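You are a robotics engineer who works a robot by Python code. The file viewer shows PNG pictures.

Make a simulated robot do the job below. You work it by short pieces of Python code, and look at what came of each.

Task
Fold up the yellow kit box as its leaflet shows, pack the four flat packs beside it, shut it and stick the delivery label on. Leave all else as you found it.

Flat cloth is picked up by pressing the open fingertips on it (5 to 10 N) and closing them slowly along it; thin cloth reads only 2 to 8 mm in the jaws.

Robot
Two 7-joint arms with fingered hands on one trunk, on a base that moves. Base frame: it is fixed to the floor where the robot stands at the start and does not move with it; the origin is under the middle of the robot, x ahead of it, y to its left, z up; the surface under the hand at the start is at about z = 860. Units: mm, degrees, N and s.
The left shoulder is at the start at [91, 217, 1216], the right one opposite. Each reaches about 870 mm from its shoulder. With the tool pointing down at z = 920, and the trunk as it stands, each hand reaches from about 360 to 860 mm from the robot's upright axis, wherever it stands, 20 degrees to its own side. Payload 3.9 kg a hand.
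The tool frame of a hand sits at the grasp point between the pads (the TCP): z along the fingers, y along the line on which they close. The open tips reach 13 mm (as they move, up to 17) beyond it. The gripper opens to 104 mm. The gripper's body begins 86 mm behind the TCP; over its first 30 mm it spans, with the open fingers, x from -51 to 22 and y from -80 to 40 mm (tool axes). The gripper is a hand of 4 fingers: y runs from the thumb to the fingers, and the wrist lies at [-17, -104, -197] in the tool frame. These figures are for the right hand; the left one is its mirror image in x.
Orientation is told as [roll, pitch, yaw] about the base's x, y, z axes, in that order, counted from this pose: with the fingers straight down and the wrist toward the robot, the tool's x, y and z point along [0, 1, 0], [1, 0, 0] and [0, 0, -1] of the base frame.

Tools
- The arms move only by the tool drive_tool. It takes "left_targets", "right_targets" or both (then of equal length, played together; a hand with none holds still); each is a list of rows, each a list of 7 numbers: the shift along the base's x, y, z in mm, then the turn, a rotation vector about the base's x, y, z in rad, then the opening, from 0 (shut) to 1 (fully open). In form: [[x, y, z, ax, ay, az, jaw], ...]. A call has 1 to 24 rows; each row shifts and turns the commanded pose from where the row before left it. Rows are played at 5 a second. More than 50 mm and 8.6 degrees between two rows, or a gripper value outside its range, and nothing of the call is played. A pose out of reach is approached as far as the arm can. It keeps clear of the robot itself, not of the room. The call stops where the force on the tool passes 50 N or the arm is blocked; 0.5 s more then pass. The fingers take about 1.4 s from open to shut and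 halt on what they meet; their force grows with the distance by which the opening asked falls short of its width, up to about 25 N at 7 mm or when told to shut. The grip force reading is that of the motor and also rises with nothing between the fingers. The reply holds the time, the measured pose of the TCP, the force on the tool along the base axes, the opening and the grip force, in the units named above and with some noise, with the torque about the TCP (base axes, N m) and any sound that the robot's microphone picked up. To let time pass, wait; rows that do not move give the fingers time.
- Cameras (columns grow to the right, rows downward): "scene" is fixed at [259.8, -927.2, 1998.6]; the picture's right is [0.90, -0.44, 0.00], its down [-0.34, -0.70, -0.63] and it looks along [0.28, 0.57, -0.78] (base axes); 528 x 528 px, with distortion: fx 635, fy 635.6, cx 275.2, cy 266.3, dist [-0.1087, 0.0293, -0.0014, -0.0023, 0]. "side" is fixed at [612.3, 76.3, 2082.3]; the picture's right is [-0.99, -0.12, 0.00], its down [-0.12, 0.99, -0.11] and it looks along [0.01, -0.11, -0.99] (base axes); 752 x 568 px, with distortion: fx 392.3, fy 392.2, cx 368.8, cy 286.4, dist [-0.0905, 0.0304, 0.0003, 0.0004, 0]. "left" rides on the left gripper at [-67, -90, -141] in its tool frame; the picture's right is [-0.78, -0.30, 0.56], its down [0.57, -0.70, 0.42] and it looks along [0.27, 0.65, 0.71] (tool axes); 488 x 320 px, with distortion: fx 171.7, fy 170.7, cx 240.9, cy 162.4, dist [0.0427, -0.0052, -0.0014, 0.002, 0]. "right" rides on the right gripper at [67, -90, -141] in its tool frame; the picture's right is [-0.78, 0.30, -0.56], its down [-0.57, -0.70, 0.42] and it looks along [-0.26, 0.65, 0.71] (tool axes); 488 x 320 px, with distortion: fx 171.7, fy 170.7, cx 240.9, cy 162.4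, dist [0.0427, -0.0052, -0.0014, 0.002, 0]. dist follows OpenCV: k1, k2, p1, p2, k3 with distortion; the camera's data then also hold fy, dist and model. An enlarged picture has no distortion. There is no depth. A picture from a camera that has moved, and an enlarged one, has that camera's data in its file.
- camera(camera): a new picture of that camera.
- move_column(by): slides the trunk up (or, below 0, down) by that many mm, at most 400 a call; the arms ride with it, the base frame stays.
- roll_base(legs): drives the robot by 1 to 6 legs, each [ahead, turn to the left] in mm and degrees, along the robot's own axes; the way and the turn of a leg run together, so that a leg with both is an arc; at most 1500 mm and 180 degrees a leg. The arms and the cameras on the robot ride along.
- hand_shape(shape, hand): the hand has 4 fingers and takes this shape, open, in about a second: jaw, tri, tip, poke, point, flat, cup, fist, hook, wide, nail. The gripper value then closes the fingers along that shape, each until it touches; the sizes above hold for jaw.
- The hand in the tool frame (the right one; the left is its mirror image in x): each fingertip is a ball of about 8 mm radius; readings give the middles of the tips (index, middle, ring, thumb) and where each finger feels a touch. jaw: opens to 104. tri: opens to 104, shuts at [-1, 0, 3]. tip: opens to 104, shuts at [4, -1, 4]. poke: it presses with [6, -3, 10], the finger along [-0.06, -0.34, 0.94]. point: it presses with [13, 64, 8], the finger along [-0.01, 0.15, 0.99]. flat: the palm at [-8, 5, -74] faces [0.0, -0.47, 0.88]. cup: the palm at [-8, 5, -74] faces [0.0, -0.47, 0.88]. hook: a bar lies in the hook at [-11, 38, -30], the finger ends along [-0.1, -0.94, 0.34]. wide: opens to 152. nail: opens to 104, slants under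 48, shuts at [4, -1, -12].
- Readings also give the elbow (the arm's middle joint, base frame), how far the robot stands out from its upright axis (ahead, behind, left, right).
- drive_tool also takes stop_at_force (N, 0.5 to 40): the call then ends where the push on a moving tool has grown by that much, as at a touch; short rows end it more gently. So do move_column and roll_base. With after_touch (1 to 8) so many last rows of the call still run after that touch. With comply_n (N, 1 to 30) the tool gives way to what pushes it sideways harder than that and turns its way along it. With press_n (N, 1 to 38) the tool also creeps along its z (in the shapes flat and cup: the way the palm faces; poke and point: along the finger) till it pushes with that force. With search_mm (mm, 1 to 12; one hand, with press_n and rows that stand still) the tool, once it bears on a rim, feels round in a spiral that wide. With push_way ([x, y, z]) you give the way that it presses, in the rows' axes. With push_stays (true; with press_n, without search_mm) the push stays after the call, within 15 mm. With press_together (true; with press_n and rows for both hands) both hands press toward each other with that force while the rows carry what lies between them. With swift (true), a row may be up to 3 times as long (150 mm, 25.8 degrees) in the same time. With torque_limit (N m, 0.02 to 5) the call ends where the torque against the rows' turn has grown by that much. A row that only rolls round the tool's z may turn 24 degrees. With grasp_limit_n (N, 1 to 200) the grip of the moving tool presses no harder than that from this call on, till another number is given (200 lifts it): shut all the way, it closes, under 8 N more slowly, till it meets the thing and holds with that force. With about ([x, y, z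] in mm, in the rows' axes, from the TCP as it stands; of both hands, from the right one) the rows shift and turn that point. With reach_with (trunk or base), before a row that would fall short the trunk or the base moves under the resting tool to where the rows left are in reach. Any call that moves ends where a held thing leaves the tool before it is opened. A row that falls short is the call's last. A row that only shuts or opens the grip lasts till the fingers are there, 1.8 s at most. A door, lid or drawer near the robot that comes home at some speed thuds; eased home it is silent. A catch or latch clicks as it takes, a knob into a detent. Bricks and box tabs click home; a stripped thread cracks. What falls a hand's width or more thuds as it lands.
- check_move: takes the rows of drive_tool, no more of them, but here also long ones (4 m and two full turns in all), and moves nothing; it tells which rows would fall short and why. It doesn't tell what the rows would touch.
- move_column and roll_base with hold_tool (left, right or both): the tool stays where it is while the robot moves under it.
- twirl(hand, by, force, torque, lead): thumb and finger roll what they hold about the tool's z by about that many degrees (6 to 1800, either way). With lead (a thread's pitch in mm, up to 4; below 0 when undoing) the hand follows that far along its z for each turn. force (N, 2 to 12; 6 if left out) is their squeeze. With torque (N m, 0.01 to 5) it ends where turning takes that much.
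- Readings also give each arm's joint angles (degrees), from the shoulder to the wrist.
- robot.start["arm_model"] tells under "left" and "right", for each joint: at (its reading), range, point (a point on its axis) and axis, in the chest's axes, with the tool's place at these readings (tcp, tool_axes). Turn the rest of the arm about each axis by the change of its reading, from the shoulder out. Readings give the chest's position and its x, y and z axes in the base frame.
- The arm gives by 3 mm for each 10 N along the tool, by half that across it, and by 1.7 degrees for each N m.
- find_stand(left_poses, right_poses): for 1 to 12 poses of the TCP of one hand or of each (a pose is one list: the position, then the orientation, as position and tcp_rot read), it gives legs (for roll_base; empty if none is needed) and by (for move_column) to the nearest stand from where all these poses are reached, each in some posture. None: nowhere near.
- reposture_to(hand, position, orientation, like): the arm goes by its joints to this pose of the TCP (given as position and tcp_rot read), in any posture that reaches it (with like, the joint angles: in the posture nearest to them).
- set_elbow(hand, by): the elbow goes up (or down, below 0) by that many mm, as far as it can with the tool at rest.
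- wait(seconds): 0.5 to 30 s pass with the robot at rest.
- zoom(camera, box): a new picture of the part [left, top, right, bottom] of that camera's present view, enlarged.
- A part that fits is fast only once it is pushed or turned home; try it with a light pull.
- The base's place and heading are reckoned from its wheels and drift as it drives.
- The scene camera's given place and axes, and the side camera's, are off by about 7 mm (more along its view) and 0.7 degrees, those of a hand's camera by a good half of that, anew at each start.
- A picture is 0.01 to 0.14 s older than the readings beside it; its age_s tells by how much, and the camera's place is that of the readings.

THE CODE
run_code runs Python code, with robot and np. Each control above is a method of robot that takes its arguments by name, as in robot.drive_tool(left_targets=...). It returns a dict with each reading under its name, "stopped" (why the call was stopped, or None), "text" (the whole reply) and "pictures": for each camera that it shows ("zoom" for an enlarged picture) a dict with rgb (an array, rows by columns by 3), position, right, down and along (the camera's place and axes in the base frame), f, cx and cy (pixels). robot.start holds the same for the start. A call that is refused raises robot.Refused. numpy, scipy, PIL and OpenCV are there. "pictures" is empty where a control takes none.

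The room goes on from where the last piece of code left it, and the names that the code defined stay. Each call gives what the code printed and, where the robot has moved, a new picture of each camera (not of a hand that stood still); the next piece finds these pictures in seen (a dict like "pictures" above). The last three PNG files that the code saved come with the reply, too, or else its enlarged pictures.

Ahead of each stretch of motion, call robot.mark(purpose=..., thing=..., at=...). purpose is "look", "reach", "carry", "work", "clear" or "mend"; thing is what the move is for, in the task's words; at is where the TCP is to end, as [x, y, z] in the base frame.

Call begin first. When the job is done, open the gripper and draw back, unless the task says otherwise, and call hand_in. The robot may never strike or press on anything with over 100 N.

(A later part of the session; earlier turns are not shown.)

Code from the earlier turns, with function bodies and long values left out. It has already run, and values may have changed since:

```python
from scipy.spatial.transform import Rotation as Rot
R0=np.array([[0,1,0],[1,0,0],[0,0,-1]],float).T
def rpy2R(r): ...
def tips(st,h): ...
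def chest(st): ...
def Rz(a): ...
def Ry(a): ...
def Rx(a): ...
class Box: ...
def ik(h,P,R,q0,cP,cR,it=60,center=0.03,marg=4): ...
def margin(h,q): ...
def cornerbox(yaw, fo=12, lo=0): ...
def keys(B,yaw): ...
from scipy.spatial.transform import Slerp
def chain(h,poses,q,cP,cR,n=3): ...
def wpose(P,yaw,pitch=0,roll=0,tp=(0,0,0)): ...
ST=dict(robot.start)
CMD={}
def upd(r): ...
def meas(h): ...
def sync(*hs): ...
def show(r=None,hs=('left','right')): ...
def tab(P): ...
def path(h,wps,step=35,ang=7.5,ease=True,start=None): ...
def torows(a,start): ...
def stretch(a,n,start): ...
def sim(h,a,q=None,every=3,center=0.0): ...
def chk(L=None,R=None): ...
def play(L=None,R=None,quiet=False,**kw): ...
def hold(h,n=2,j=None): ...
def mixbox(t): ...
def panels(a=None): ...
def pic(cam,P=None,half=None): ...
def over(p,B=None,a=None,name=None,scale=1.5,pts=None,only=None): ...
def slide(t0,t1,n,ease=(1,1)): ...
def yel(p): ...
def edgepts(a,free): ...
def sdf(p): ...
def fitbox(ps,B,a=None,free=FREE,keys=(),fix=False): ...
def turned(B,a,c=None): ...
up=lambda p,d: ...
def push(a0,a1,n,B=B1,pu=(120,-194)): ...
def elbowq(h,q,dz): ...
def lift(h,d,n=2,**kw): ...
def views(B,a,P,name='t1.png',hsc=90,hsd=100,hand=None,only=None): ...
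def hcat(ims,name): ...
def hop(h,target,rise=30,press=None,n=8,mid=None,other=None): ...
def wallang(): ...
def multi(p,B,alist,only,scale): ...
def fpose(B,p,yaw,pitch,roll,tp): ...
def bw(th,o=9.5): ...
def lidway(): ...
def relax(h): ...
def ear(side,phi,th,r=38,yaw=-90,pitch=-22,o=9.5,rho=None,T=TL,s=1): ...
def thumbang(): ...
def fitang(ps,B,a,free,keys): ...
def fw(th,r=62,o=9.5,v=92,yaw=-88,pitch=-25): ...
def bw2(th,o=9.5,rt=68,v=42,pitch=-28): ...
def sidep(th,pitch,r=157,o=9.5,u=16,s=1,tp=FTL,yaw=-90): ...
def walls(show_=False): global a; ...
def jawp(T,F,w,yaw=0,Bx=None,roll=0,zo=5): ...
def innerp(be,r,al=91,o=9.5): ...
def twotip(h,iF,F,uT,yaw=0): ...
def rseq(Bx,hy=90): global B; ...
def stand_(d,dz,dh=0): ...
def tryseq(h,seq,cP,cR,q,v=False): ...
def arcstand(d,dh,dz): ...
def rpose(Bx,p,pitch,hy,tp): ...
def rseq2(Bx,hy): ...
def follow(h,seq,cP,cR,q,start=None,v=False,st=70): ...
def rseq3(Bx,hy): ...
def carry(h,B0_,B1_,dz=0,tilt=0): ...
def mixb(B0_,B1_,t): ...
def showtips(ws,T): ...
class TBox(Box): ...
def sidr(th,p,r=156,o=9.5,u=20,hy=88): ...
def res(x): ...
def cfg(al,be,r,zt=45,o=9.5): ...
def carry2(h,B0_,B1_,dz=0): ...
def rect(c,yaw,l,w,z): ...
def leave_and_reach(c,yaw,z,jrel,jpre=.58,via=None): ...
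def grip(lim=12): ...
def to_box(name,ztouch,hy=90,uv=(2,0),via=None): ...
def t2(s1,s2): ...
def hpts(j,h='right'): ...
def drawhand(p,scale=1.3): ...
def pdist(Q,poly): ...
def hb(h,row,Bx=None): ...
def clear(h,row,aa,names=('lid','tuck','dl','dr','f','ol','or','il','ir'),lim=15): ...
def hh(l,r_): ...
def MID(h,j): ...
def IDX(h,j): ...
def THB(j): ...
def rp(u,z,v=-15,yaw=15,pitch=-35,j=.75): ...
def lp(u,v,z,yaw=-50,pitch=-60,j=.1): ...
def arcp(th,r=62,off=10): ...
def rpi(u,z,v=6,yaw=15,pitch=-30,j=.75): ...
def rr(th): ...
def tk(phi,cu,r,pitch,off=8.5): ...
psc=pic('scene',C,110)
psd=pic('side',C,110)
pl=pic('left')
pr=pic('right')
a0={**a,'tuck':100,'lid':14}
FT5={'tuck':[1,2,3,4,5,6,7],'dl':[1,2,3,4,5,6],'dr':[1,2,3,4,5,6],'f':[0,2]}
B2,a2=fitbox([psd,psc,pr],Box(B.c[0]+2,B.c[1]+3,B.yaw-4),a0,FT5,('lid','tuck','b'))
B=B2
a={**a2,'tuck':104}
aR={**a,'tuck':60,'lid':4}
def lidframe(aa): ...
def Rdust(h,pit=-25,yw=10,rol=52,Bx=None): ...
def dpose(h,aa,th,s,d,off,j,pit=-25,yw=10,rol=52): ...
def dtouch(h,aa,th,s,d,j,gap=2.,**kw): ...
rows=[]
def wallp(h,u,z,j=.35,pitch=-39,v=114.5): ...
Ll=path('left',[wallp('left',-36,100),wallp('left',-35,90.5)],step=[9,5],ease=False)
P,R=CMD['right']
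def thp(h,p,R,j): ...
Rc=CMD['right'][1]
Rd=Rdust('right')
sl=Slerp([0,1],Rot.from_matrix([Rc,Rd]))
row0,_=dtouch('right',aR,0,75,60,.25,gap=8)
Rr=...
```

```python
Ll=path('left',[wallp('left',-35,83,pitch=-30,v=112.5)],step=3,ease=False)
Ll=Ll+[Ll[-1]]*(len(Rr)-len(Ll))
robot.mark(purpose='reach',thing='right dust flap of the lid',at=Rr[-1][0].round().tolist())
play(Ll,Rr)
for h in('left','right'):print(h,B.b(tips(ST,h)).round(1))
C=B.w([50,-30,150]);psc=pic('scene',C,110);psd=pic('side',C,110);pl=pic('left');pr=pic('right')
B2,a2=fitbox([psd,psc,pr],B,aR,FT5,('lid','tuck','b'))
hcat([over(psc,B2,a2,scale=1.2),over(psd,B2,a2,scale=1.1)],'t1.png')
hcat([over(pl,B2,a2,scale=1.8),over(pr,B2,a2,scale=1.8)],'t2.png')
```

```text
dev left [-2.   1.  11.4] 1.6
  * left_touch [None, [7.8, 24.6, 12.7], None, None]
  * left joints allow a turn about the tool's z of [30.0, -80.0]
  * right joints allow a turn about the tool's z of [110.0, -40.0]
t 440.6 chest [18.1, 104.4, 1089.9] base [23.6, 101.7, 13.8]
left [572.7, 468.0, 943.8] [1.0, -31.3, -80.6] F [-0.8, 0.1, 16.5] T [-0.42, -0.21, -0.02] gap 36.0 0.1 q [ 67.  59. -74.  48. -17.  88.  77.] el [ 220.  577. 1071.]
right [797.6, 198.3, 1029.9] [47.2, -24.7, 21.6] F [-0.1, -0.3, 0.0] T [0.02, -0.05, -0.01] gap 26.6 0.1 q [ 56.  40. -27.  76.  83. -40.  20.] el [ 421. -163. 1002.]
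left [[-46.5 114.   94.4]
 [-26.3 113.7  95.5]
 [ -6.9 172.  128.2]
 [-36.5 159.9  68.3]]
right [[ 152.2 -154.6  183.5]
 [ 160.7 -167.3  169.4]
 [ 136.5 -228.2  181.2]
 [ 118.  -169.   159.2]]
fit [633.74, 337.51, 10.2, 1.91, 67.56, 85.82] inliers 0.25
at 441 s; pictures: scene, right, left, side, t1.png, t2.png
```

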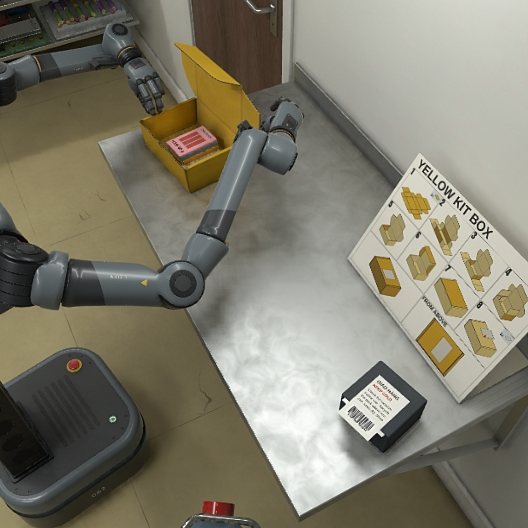

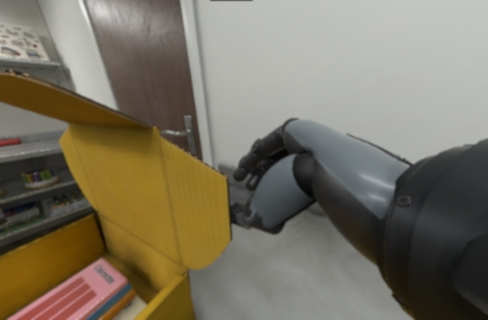

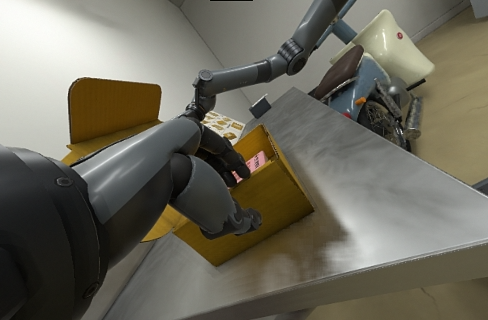

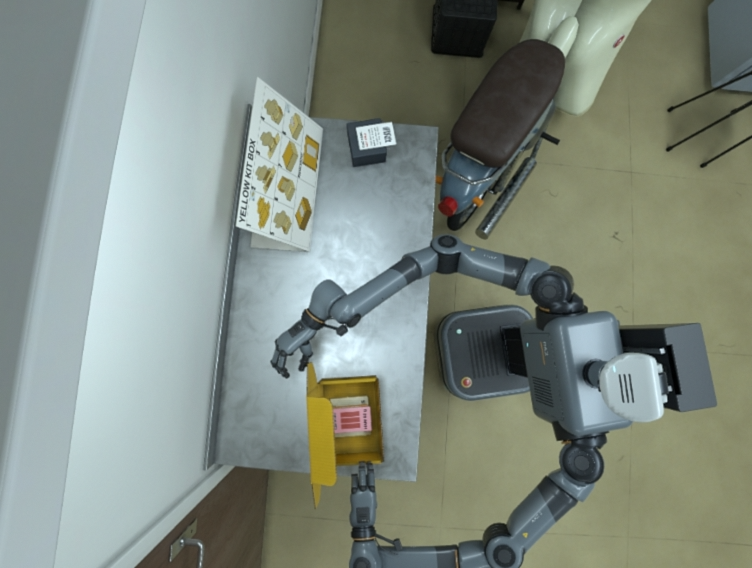

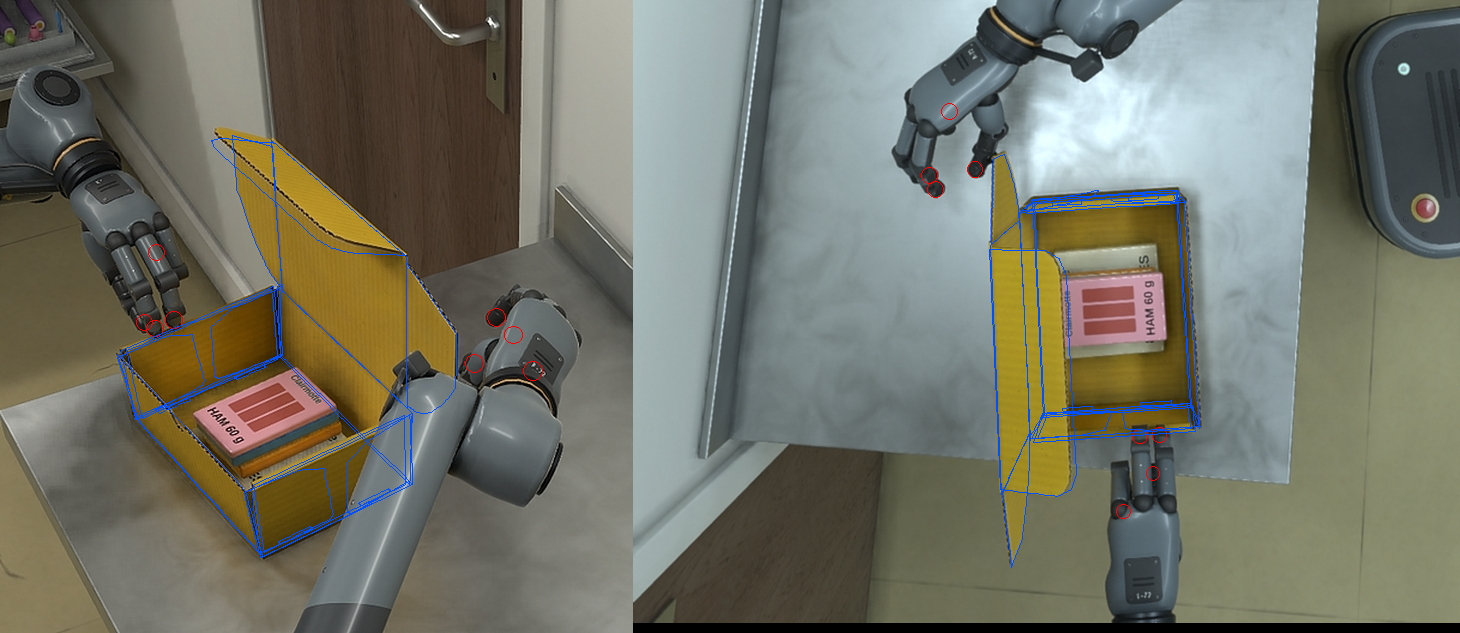

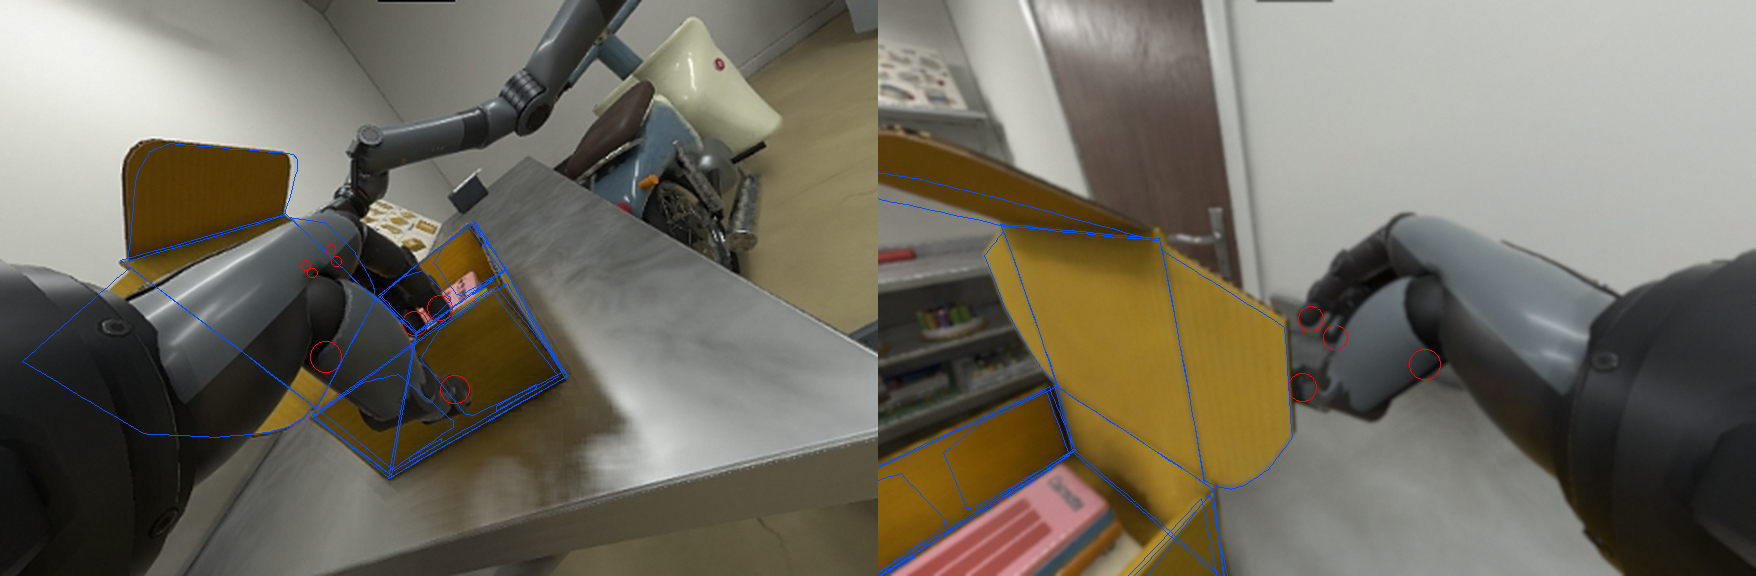

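```python
B=B2;a={**a2,'tuck':61};aS={**a,'lid':6}
rows=[dtouch('right',aS,th,s,d,j)[0] for th,s,d,j in[(0,73,60,.28),(15,72,60,.36),(30,72,60,.46),(45,73,59,.56),(60,76,57,.68)]]
Rr=path('right',rows,step=13)
print(len(Rr))
robot.mark(purpose='work',thing='right dust flap of the lid',at=Rr[-1][0].round().tolist())
play(R=Rr);show(hs=('left',))
def look(C,keys,a0,free=FT5,hands=('left','right'),use=('right',),hsc=110,fix=False):
    global psc,psd,pl,pr
    psc=pic('scene',C,hsc);psd=pic('side',C,110);pl=pic('left');pr=pic('right')
    B2,a2=fitbox([psd,psc]+[{'left':pl,'right':pr}[h] for h in use],B,a0,free,keys,fix=fix)
    hcat([over(psc,B2,a2,scale=1.2),over(psd,B2,a2,scale=1.1)],'t1.png')
    hcat([over(pl,B2,a2,scale=1.8),over(pr,B2,a2,scale=1.8)],'t2.png')
    for h in('left','right'):print(h,B2.b(tips(ST,h)).round(1).tolist())
    return B2,a2
B2,a2=look(B.w([50,-30,150]),('lid','tuck','b','dr'),{**aS,'dr':55})
```

```text
7
  * left_touch [None, [8.3, 23.7, 13.1], None, None]
  * right_touch [None, None, None, [3.4, -56.5, 11.0]]
  * right joints allow a turn about the tool's z of [140.0, -80.0]
t 442.5 chest [18.3, 104.3, 1089.9] base [23.6, 101.7, 13.8]
right [735.1, 215.2, 1038.8] [47.3, -24.8, 21.4] F [3.2, -1.7, 0.8] T [-0.03, -0.07, 0.1] gap 74.3 0.1 q [ 48.  44. -28.  95.  70. -38.  38.] el [ 400. -194.  981.]
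t 442.5 chest [18.3, 104.3, 1089.9] base [23.6, 101.7, 13.8]
left [572.7, 468.1, 944.0] [1.0, -31.3, -80.6] F [-1.5, 0.2, 17.0] T [-0.42, -0.18, -0.07] gap 35.9 0.1 q [ 67.  59. -74.  48. -17.  88.  77.] el [ 220.  577. 1071.]
fit [629.68, 335.92, 9.35, 10.97, 58.41, 89.0, 52.9] inliers 0.27
left [[-44.0, 115.1, 94.6], [-23.8, 115.6, 95.2], [-5.4, 173.7, 128.4], [-34.8, 161.1, 68.5]]
right [[116.9, -118.5, 202.1], [127.6, -131.6, 187.7], [85.2, -197.5, 189.9], [39.8, -144.5, 157.0]]
at 443 s; pictures: scene, right, side, t1.png, t2.png
```

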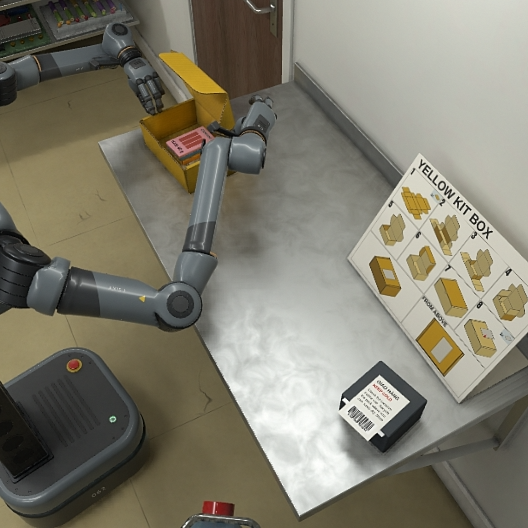

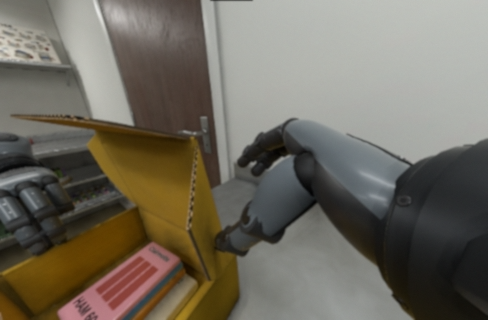

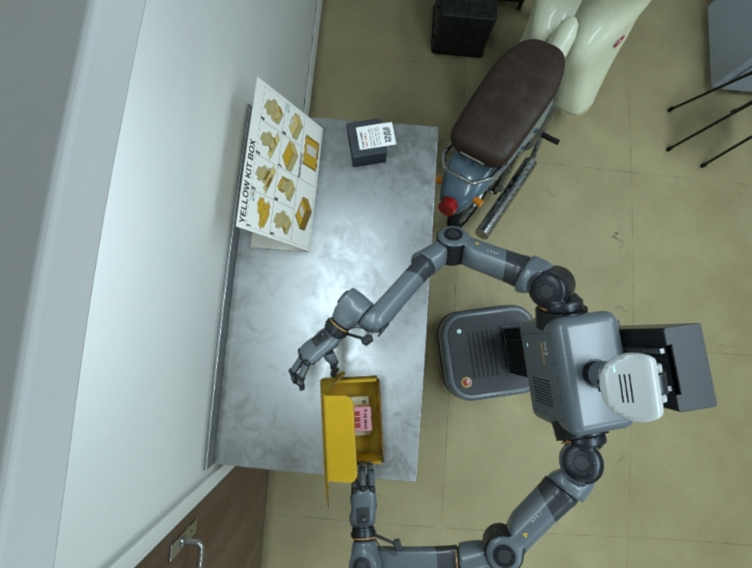

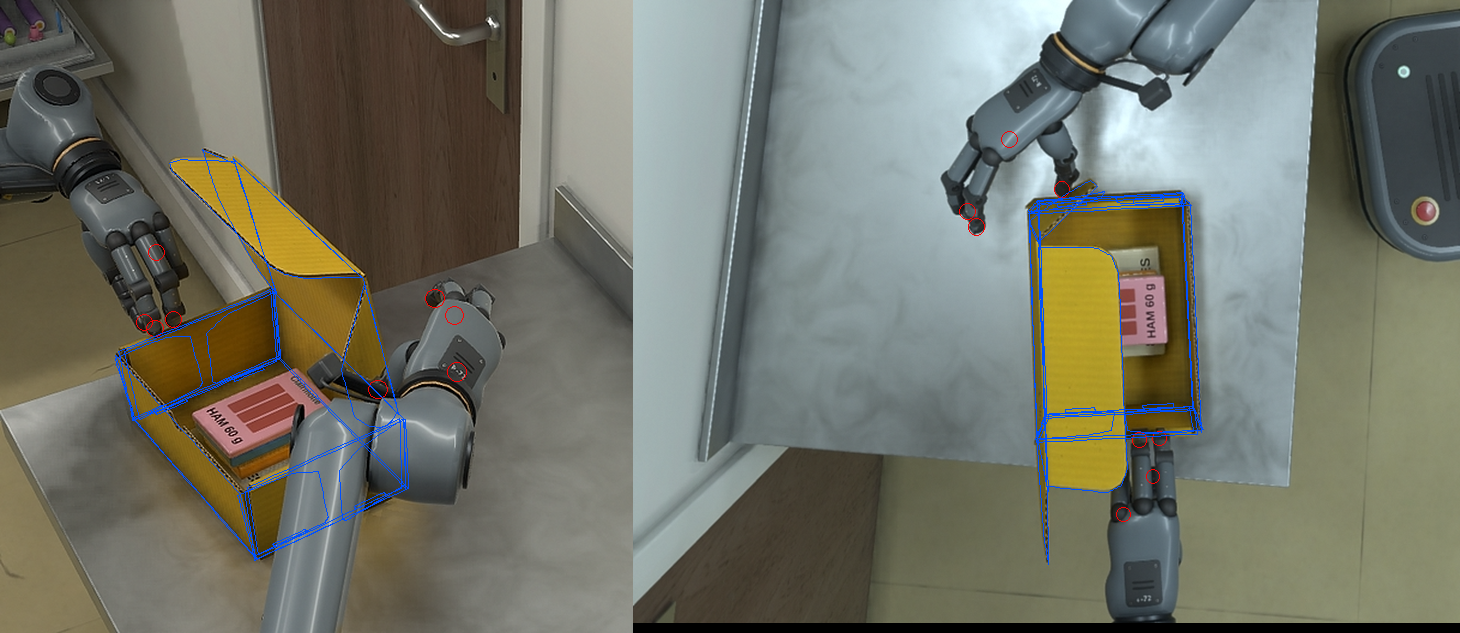

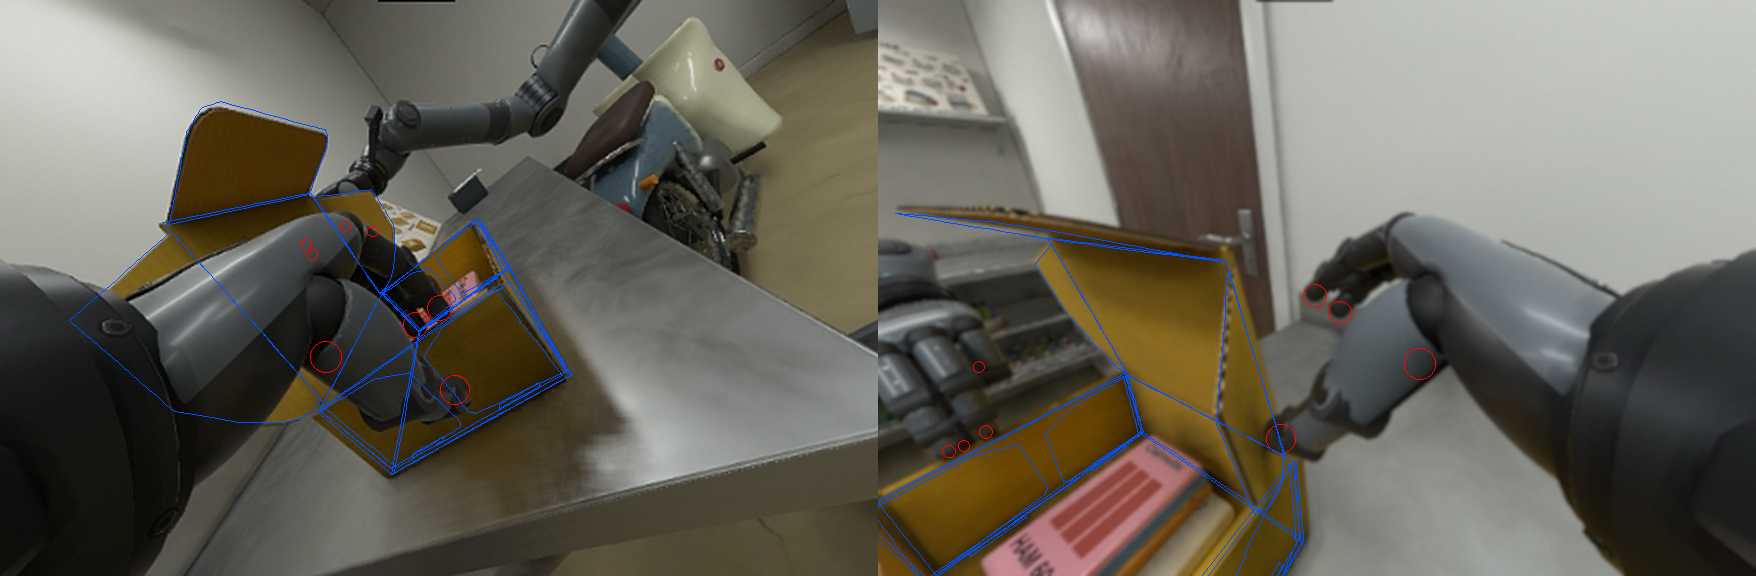

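```python
B=B2;a=dict(a2)
O,S,N=lidframe(a);t_=B.b(tips(ST,'right'))[3]-O;print('s',t_@S,'n',t_@N,'v',t_[1])
rows=[dtouch('right',{**a,'lid':l,'b':b},th,s,d,j)[0] for th,s,d,j,l,b in[(68,79,53,.76,10,88.5),(82,80,52,.83,9,88),(96,81,51,.89,8,87.5),(110,82,50,.93,7,87)]]
Rr=path('right',rows,step=13)
print([B.b(r_[0]+r_[1]@THB(r_[2])).round().tolist() for r_ in Rr],clear('right',Rr[-1],{**a,'dr':110,'lid':7,'b':87}))
robot.mark(purpose='work',thing='right dust flap of the lid',at=Rr[-1][0].round().tolist())
play(R=Rr);show(hs=('left',))
B2,a2=look(B.w([50,-30,150]),('lid','tuck','b','dr'),{**a,'dr':105,'lid':7,'b':87})
```

```text
s 78.94458544496773 n 28.91229636120161 v -144.4634361920462
[[36.0, -140.0, 157.0], [26.0, -135.0, 156.0], [24.0, -124.0, 157.0], [25.0, -113.0, 159.0], [27.0, -103.0, 161.0], [30.0, -97.0, 163.0]] ['dr:T18 2']
  * left_touch [None, [7.7, 24.2, 12.4], None, None]
  * right_touch [None, None, None, [3.1, -57.3, 6.6]]
  * right joints allow a turn about the tool's z of [130.0, -80.0]
t 444.3 chest [18.1, 104.2, 1089.9] base [23.5, 101.7, 13.8]
right [722.1, 260.5, 1048.4] [47.3, -24.4, 20.7] F [0.6, -1.7, -1.1] T [-0.04, -0.02, 0.13] gap 91.1 0.0 q [ 51.  39. -31.  95.  59. -39.  47.] el [ 412. -162.  981.]
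t 444.3 chest [18.1, 104.2, 1089.9] base [23.5, 101.7, 13.8]
left [572.6, 468.1, 943.8] [1.0, -31.3, -80.6] F [-0.3, 0.3, 15.8] T [-0.37, -0.19, -0.04] gap 36.0 0.0 q [ 67.  59. -74.  48. -17.  88.  77.] el [ 220.  577. 1071.]
fit [631.32, 335.38, 9.49, 4.19, 56.97, 89.91, 104.14] inliers 0.23
left [[-45.4, 116.0, 94.4], [-25.1, 116.5, 95.0], [-6.6, 174.5, 128.2], [-36.0, 162.0, 68.3]]
right [[121.2, -69.5, 217.6], [132.2, -82.5, 202.5], [77.2, -150.1, 199.6], [23.2, -98.9, 164.0]]
at 444 s; pictures: scene, right, side, t1.png, t2.png
```

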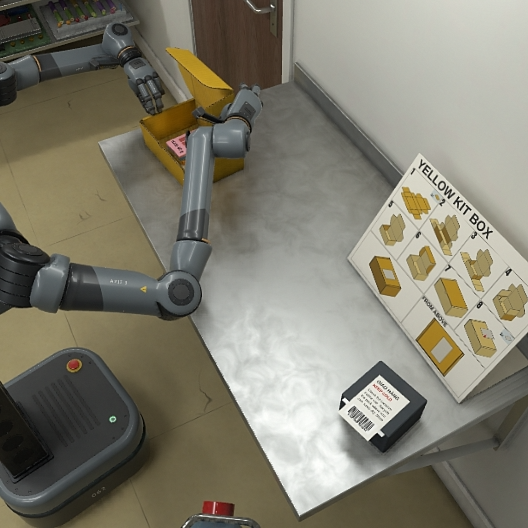

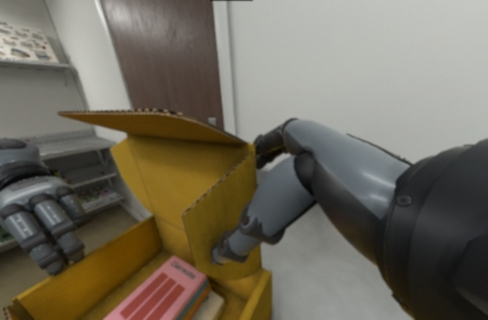

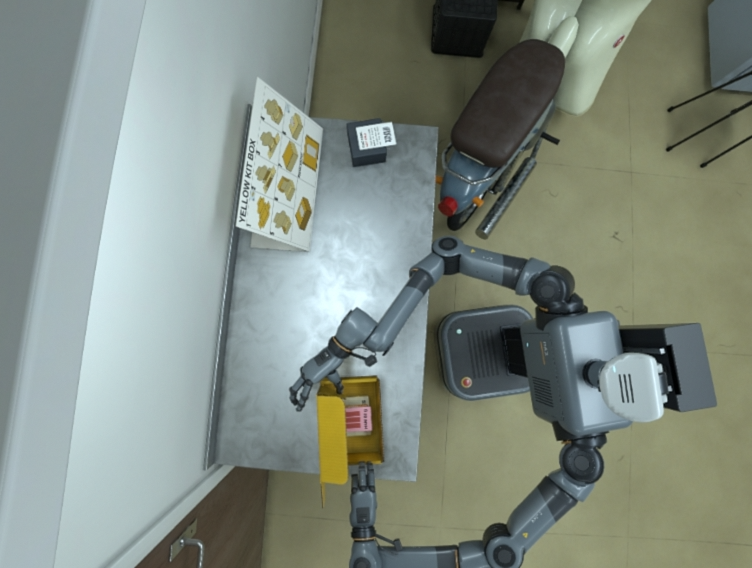

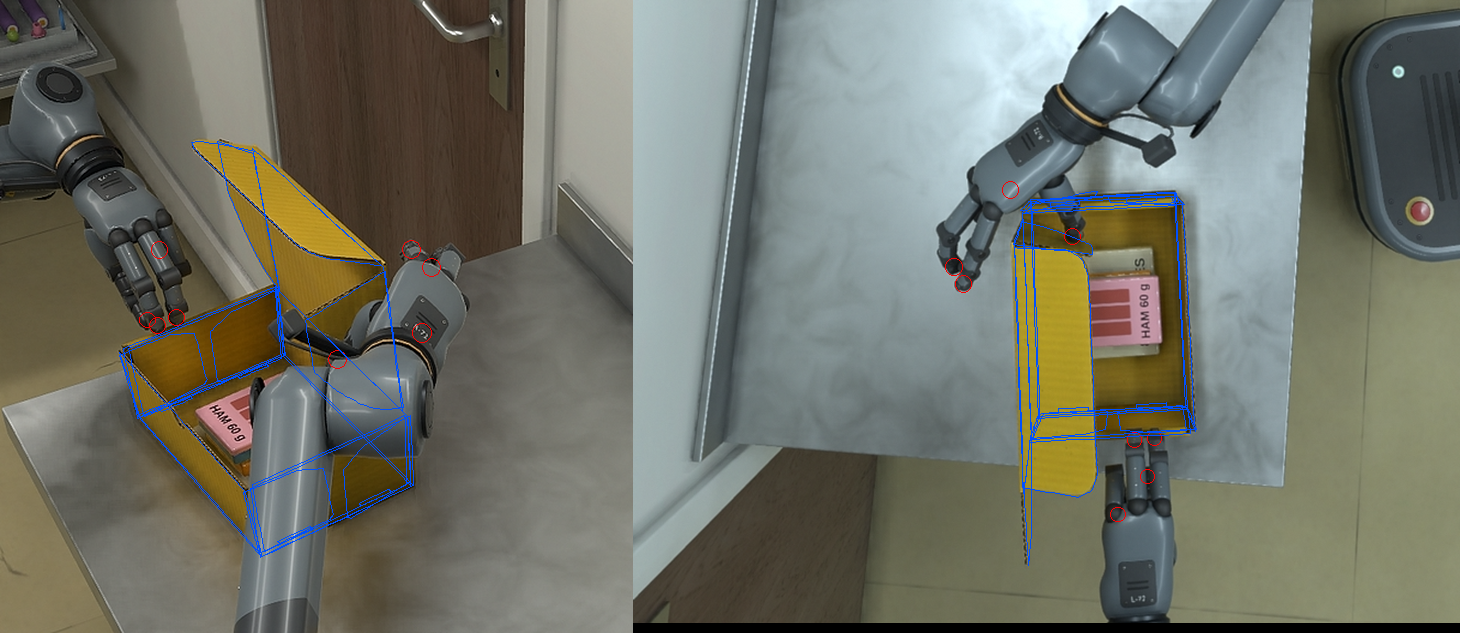

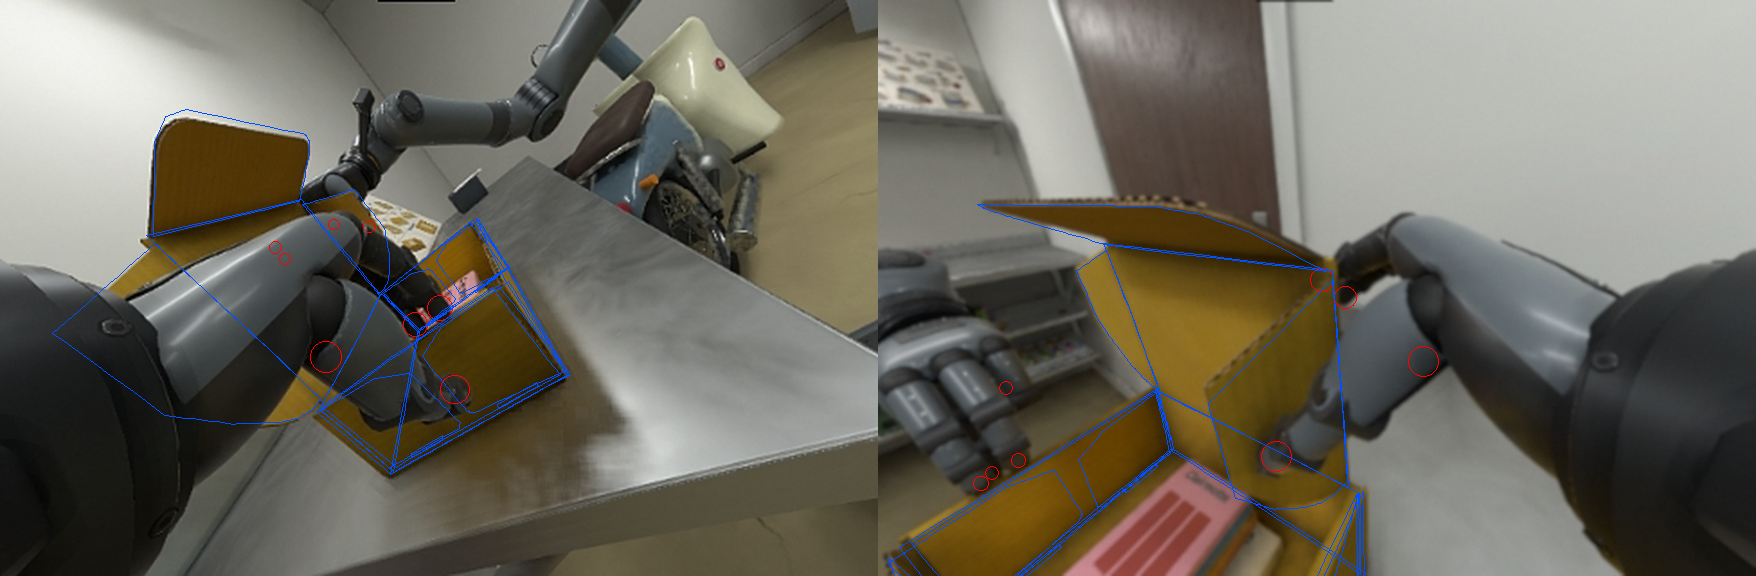

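```python
B=B2;a=dict(a2);aR={**a,'lid':3,'b':87,'dr':57}
cP,cR=chest(ST)
qL=np.array(ST['left_joint angles'])
for pit,yw,rol in[(-25,10,52),(-35,10,52),(-35,10,42),(-45,15,45),(-35,0,45),(-45,5,40),(-30,-5,52),(-50,15,52),(-40,15,35)]:
    o=[];q=qL.copy()
    for th,s,d,j in[(0,73,60,.25),(30,72,60,.46),(60,76,55,.7),(105,82,50,.93)]:
        row,off=dtouch('left',{**aR,'lid':5},th,s,d,j,pit=pit,yw=yw,rol=rol)
        for k in range(3):q,e,pts=ik('left',row[0],row[1],q,cP,cR,center=0.,marg=2)
        o.append('%d: off %.0f e%.0f q4 %.0f q6 %.0f %s'%(th,off,e,q[3],q[5],clear('left',row,{**aR,'lid':5,'dl':th},lim=8)))
    print((pit,yw,rol),' | '.join(o))
```

```text
(-25, 10, 52) 0: off 24 e0 q4 19 q6 63 ['dl:T21 2'] | 30: off 10 e0 q4 49 q6 50 ['dl:T18 2'] | 60: off 10 e0 q4 58 q6 45 ['dl:T18 2'] | 105: off 8 e0 q4 63 q6 39 ['dl:T18 2']
(-35, 10, 52) 0: off 26 e0 q4 32 q6 55 ['dl:T21 2'] | 30: off 10 e0 q4 55 q6 46 ['dl:T19 2'] | 60: off 10 e0 q4 64 q6 40 ['dl:T18 2'] | 105: off 8 e0 q4 69 q6 34 ['dl:T18 2']
(-35, 10, 42) 0: off 30 e0 q4 47 q6 41 ['dl:T21 2'] | 30: off 12 e0 q4 65 q6 34 ['dl:T20 2'] | 60: off 10 e0 q4 73 q6 29 ['dl:T18 2'] | 105: off 8 e0 q4 76 q6 24 ['dl:T18 2']
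(-45, 15, 45) 0: off 28 e0 q4 43 q6 48 ['dl:T21 2'] | 30: off 12 e0 q4 63 q6 40 ['dl:T20 2'] | 60: off 10 e0 q4 72 q6 34 ['lid:F0 6', 'dl:T18 2'] | 105: off 8 e0 q4 76 q6 28 ['dl:T18 2']
(-35, 0, 45) 0: off 34 e0 q4 55 q6 31 ['dl:T22 2'] | 30: off 14 e0 q4 72 q6 25 ['dl:T20 2'] | 60: off 10 e0 q4 79 q6 20 ['dl:T18 2'] | 105: off 8 e0 q4 83 q6 15 ['dl:T18 2']
(-45, 5, 40) 0: off 38 e0 q4 58 q6 29 ['dl:T22 2'] | 30: off 14 e0 q4 75 q6 23 ['dl:T20 2'] | 60: off 10 e0 q4 83 q6 18 ['dl:T18 2'] | 105: off 8 e0 q4 87 q6 12 ['dl:T18 2']
(-30, -5, 52) 0: off 31 e0 q4 54 q6 33 ['dl:T21 2'] | 30: off 12 e0 q4 70 q6 27 ['dl:T20 2'] | 60: off 10 e0 q4 77 q6 22 ['dl:T18 2'] | 105: off 8 e0 q4 81 q6 16 ['dl:T18 2']
(-50, 15, 52) 0: off 26 e0 q4 32 q6 59 ['dl:T21 2'] | 30: off 10 e0 q4 56 q6 49 ['dl:T19 2'] | 60: off 11 e0 q4 66 q6 43 ['lid:F0 2', 'dl:F0 2'] | 105: off 8 e0 q4 72 q6 35 ['dl:T18 2']
(-40, 15, 35) 0: off 35 e0 q4 51 q6 36 ['dl:T22 2'] | 30: off 15 e0 q4 69 q6 30 ['dl:T21 2'] | 60: off 10 e0 q4 77 q6 24 ['dl:T18 2'] | 105: off 8 e0 q4 81 q6 19 ['dl:T18 2']
at 444 s; pictures: none, as the robot has not moved
```

```python
LK=dict(pit=-30,yw=0,rol=48)
Rd=Rdust('right');Rd2=Rdust('right',-25,10,44)
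Rr=path('right',[thp('right',(28,-122,161),Rd,.92),thp('right',(35,-149,153),Rd,.88),thp('right',(27,-158,133),Rdust('right',-25,10,49),.85),thp('right',(8,-138,112),Rd2,.85),thp('right',(3,-116,102),Rd2,.85),thp('right',(3,-114.5,96),Rd2,.85),thp('right',(3,-114.5,87),Rd2,.85)],step=[24,24,24,24,16,8,5])
Rl=Rdust('left',**LK);sl=Slerp([0,1],Rot.from_matrix([CMD['left'][1],Rl]))
row0,_=dtouch('left',aR,0,73,61,.22,gap=8,**LK)
def tcp(p,R,j): return B.w(p),R,j
Ll=path('left',[tcp((-34,140,100),sl(.03).as_matrix(),.33),tcp((5,185,140),sl(.35).as_matrix(),.25),tcp((75,210,175),sl(.7).as_matrix(),.2),tcp((132,198,180),sl(.95).as_matrix(),.2),row0],step=[22,40,45,35,18])
print(len(Ll),len(Rr),B.b(row0[0]))
for r_ in Rr: print('R',B.b(r_[0]+r_[1]@THB(r_[2])).round(),clear('right',r_,aR,lim=12))
for r_ in Ll: print('L',B.b(r_[0]).round(),clear('left',r_,aR,lim=20))
q=sim('right',Rr);q=sim('left',Ll,every=2)
```

```text
13 10 [141.5 169.9 169. ]
R [  27. -110.  162.] ['dr:T23 -6']
R [  31. -133.  159.] ['dr:T19 -7']
R [  34. -152.  150.] ['dr:T18 2']
R [  25. -157.  130.] ['dr:T18 11']
R [  11. -143.  115.] ['lid:F0 9', 'dr:F0 9']
R [   5. -127.  107.] ['lid:F0 1', 'dr:F1 0']
R [   3. -116.  101.] ['lid:F4 -4', 'dr:F4 -4', 'or:T18 8', 'ir:T18 8']
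R [   3. -114.   94.] ['lid:F4 -4', 'dr:F4 -4', 'or:T18 1', 'ir:T18 1']
R [   3. -114.   89.] ['lid:F4 -4', 'dr:F4 -4', 'or:T18 -4', 'ir:T18 -4']
R [   3. -114.   87.] ['lid:F4 -4', 'dr:F4 -4', 'or:T18 -5', 'ir:T18 -6']
L [-35. 140.  93.] ['ol:F9 10', 'il:F9 10']
L [-30. 144. 110.] []
L [-19. 159. 122.] []
L [ -4. 177. 133.] []
L [ 11. 189. 144.] []
L [ 29. 200. 156.] []
L [ 50. 208. 167.] ['dl:F9 17']
L [ 71. 210. 174.] ['dl:F0 7']
L [ 94. 207. 177.] ['dl:F0 12']
L [119. 201. 179.] []
L [135. 196. 180.] []
L [141. 181. 174.] ['dl:T21 16']
L [141. 170. 169.] ['dl:T22 8']
  r 0 [ 724.  249. 1045.] [ 50.  40. -30.  95.  61. -39.  46.] e 0 el [ 406. -173.  979.] wr [ 643.   52. 1112.]
  r 3 [ 727.  200. 1012.] [ 44.  46. -29.  99.  63. -38.  42.] e 0 el [ 387. -209.  971.] wr [ 639.    9. 1087.]
  r 6 [698. 237. 983.] [ 42.  41. -33. 103.  45. -40.  53.] e 0 el [ 382. -191.  948.] wr [ 602.   55. 1068.]
  r 9 [698. 239. 969.] [ 40.  40. -33. 103.  44. -39.  52.] e 0 el [ 378. -190.  941.] wr [ 602.   56. 1054.]
  l 0 [574. 467. 952.] [ 68.  60. -74.  48. -17.  87.  79.] e 0 el [ 218.  576. 1077.] wr [ 554.  657. 1068.]
  l 2 [586. 489. 981.] [ 67.  62. -72.  48. -12.  83.  88.] e 0 el [ 208.  583. 1080.] wr [ 539.  684. 1079.]
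  l 4 [ 611.  523. 1003.] [ 67.  61. -72.  42.  -7.  79.  97.] e 0 el [ 211.  581. 1078.] wr [ 530.  716. 1083.]
  l 6 [ 646.  549. 1026.] [ 68.  59. -72.  36.  -3.  73. 107.] e 0 el [ 223.  572. 1079.] wr [ 533.  729. 1091.]
  l 8 [ 690.  555. 1036.] [ 69.  56. -72.  35.  -1.  61. 117.] e 0 el [ 233.  564. 1078.] wr [ 546.  716. 1092.]
  l 10 [ 732.  551. 1039.] [ 70.  54. -72.  37.  -1.  47. 126.] e 0 el [ 241.  557. 1077.] wr [ 563.  688. 1090.]
  l 12 [ 743.  526. 1028.] [ 68.  55. -71.  45.  -2.  38. 128.] e 0 el [ 235.  562. 1072.] wr [ 569.  657. 1079.]
at 444 s; pictures: none, as the robot has not moved
```

```python
Rr=path('right',[thp('right',(29,-122,161),Rd,.95),thp('right',(36,-150,153),Rd,1),thp('right',(29,-159,133),Rdust('right',-25,10,49),1),thp('right',(13,-139,112),Rd2,1),thp('right',(9,-116,102),Rd2,1),thp('right',(9,-114.5,96),Rd2,1),thp('right',(9,-114.5,87),Rd2,1)],step=[24,24,24,24,16,7,4])
Ll=path('left',[tcp((-34,140,102),sl(.03).as_matrix(),.33),tcp((5,188,142),sl(.35).as_matrix(),.25),tcp((72,216,178),sl(.7).as_matrix(),.2),tcp((132,202,180),sl(.95).as_matrix(),.2),row0],step=[22,40,45,35,18])
print(len(Ll),len(Rr))
for r_ in Rr[2:]: print('R',B.b(r_[0]+r_[1]@THB(r_[2])).round(),clear('right',r_,aR,lim=12))
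print([clear('left',r_,aR,lim=12) for r_ in Ll])
robot.mark(purpose='reach',thing='left dust flap of the lid, box held by its right wall',at=Ll[-1][0].round().tolist())
play(Ll,Rr)
B2,a2=look(B.w([50,30,150]),('lid','tuck','b','dr'),aR,use=('left','right'))
```

```text
14 11
R [  36. -151.  152.] ['dr:T18 2']
R [  29. -159.  132.] ['dr:T18 11']
R [  17. -146.  117.] []
R [  11. -130.  108.] []
R [   9. -117.  103.] ['or:T18 10', 'ir:T18 10']
R [   9. -115.   97.] ['lid:F7 11', 'dr:F7 11', 'or:T18 4', 'ir:T18 4']
R [   9. -114.   92.] ['lid:F7 11', 'dr:F7 11', 'or:T18 -1', 'ir:T18 -1']
R [   9. -114.   88.] ['lid:F7 11', 'dr:F7 11', 'or:T18 -4', 'ir:T18 -5']
R [   9. -114.   87.] ['lid:F7 11', 'dr:F7 11', 'or:T18 -5', 'ir:T18 -6']
[['ol:F9 9', 'il:F9 9'], [], [], [], [], [], [], [], ['dl:F0 10'], [], [], [], [], ['dl:T22 8']]
  dev left [ 0.5  2.3 -5.5] 0.5
  dev right [-0.3 -1.   9.4] 0.6
  * right_touch [[19.0, 40.0, -31.8], None, None, [-5.5, -67.6, 6.6]]
  * left joints allow a turn about the tool's z of [10.0, -30.0]
  * right joints allow a turn about the tool's z of [160.0, -20.0]
t 448.3 chest [18.6, 104.9, 1090.2] base [23.6, 101.7, 13.8]
left [743.4, 528.6, 1022.5] [-47.5, -30.1, 9.4] F [-0.9, -0.2, -0.1] T [0.02, -0.01, 0.03] gap 20.3 0.0 q [ 67.  56. -69.  46.  -3.  38. 128.] el [ 236.  565. 1070.]
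right [709.8, 241.3, 981.1] [39.6, -24.0, 20.4] F [2.3, -2.1, 13.8] T [-0.19, 0.64, 0.03] gap 99.8 0.1 q [ 43.  40. -33. 100.  46. -40.  51.] el [ 390. -183.  951.]
fit [632.02, 334.64, 10.11, 4.07, 57.44, 86.77, 70.04] inliers 0.19
left [[158.0, 162.3, 176.3], [165.7, 175.2, 163.3], [131.7, 232.0, 172.6], [127.5, 169.0, 151.7]]
right [[110.0, -85.8, 151.0], [118.6, -101.1, 137.2], [55.7, -164.9, 139.6], [7.6, -113.2, 97.3]]
at 448 s; pictures: scene, right, left, side, t1.png, t2.png
```

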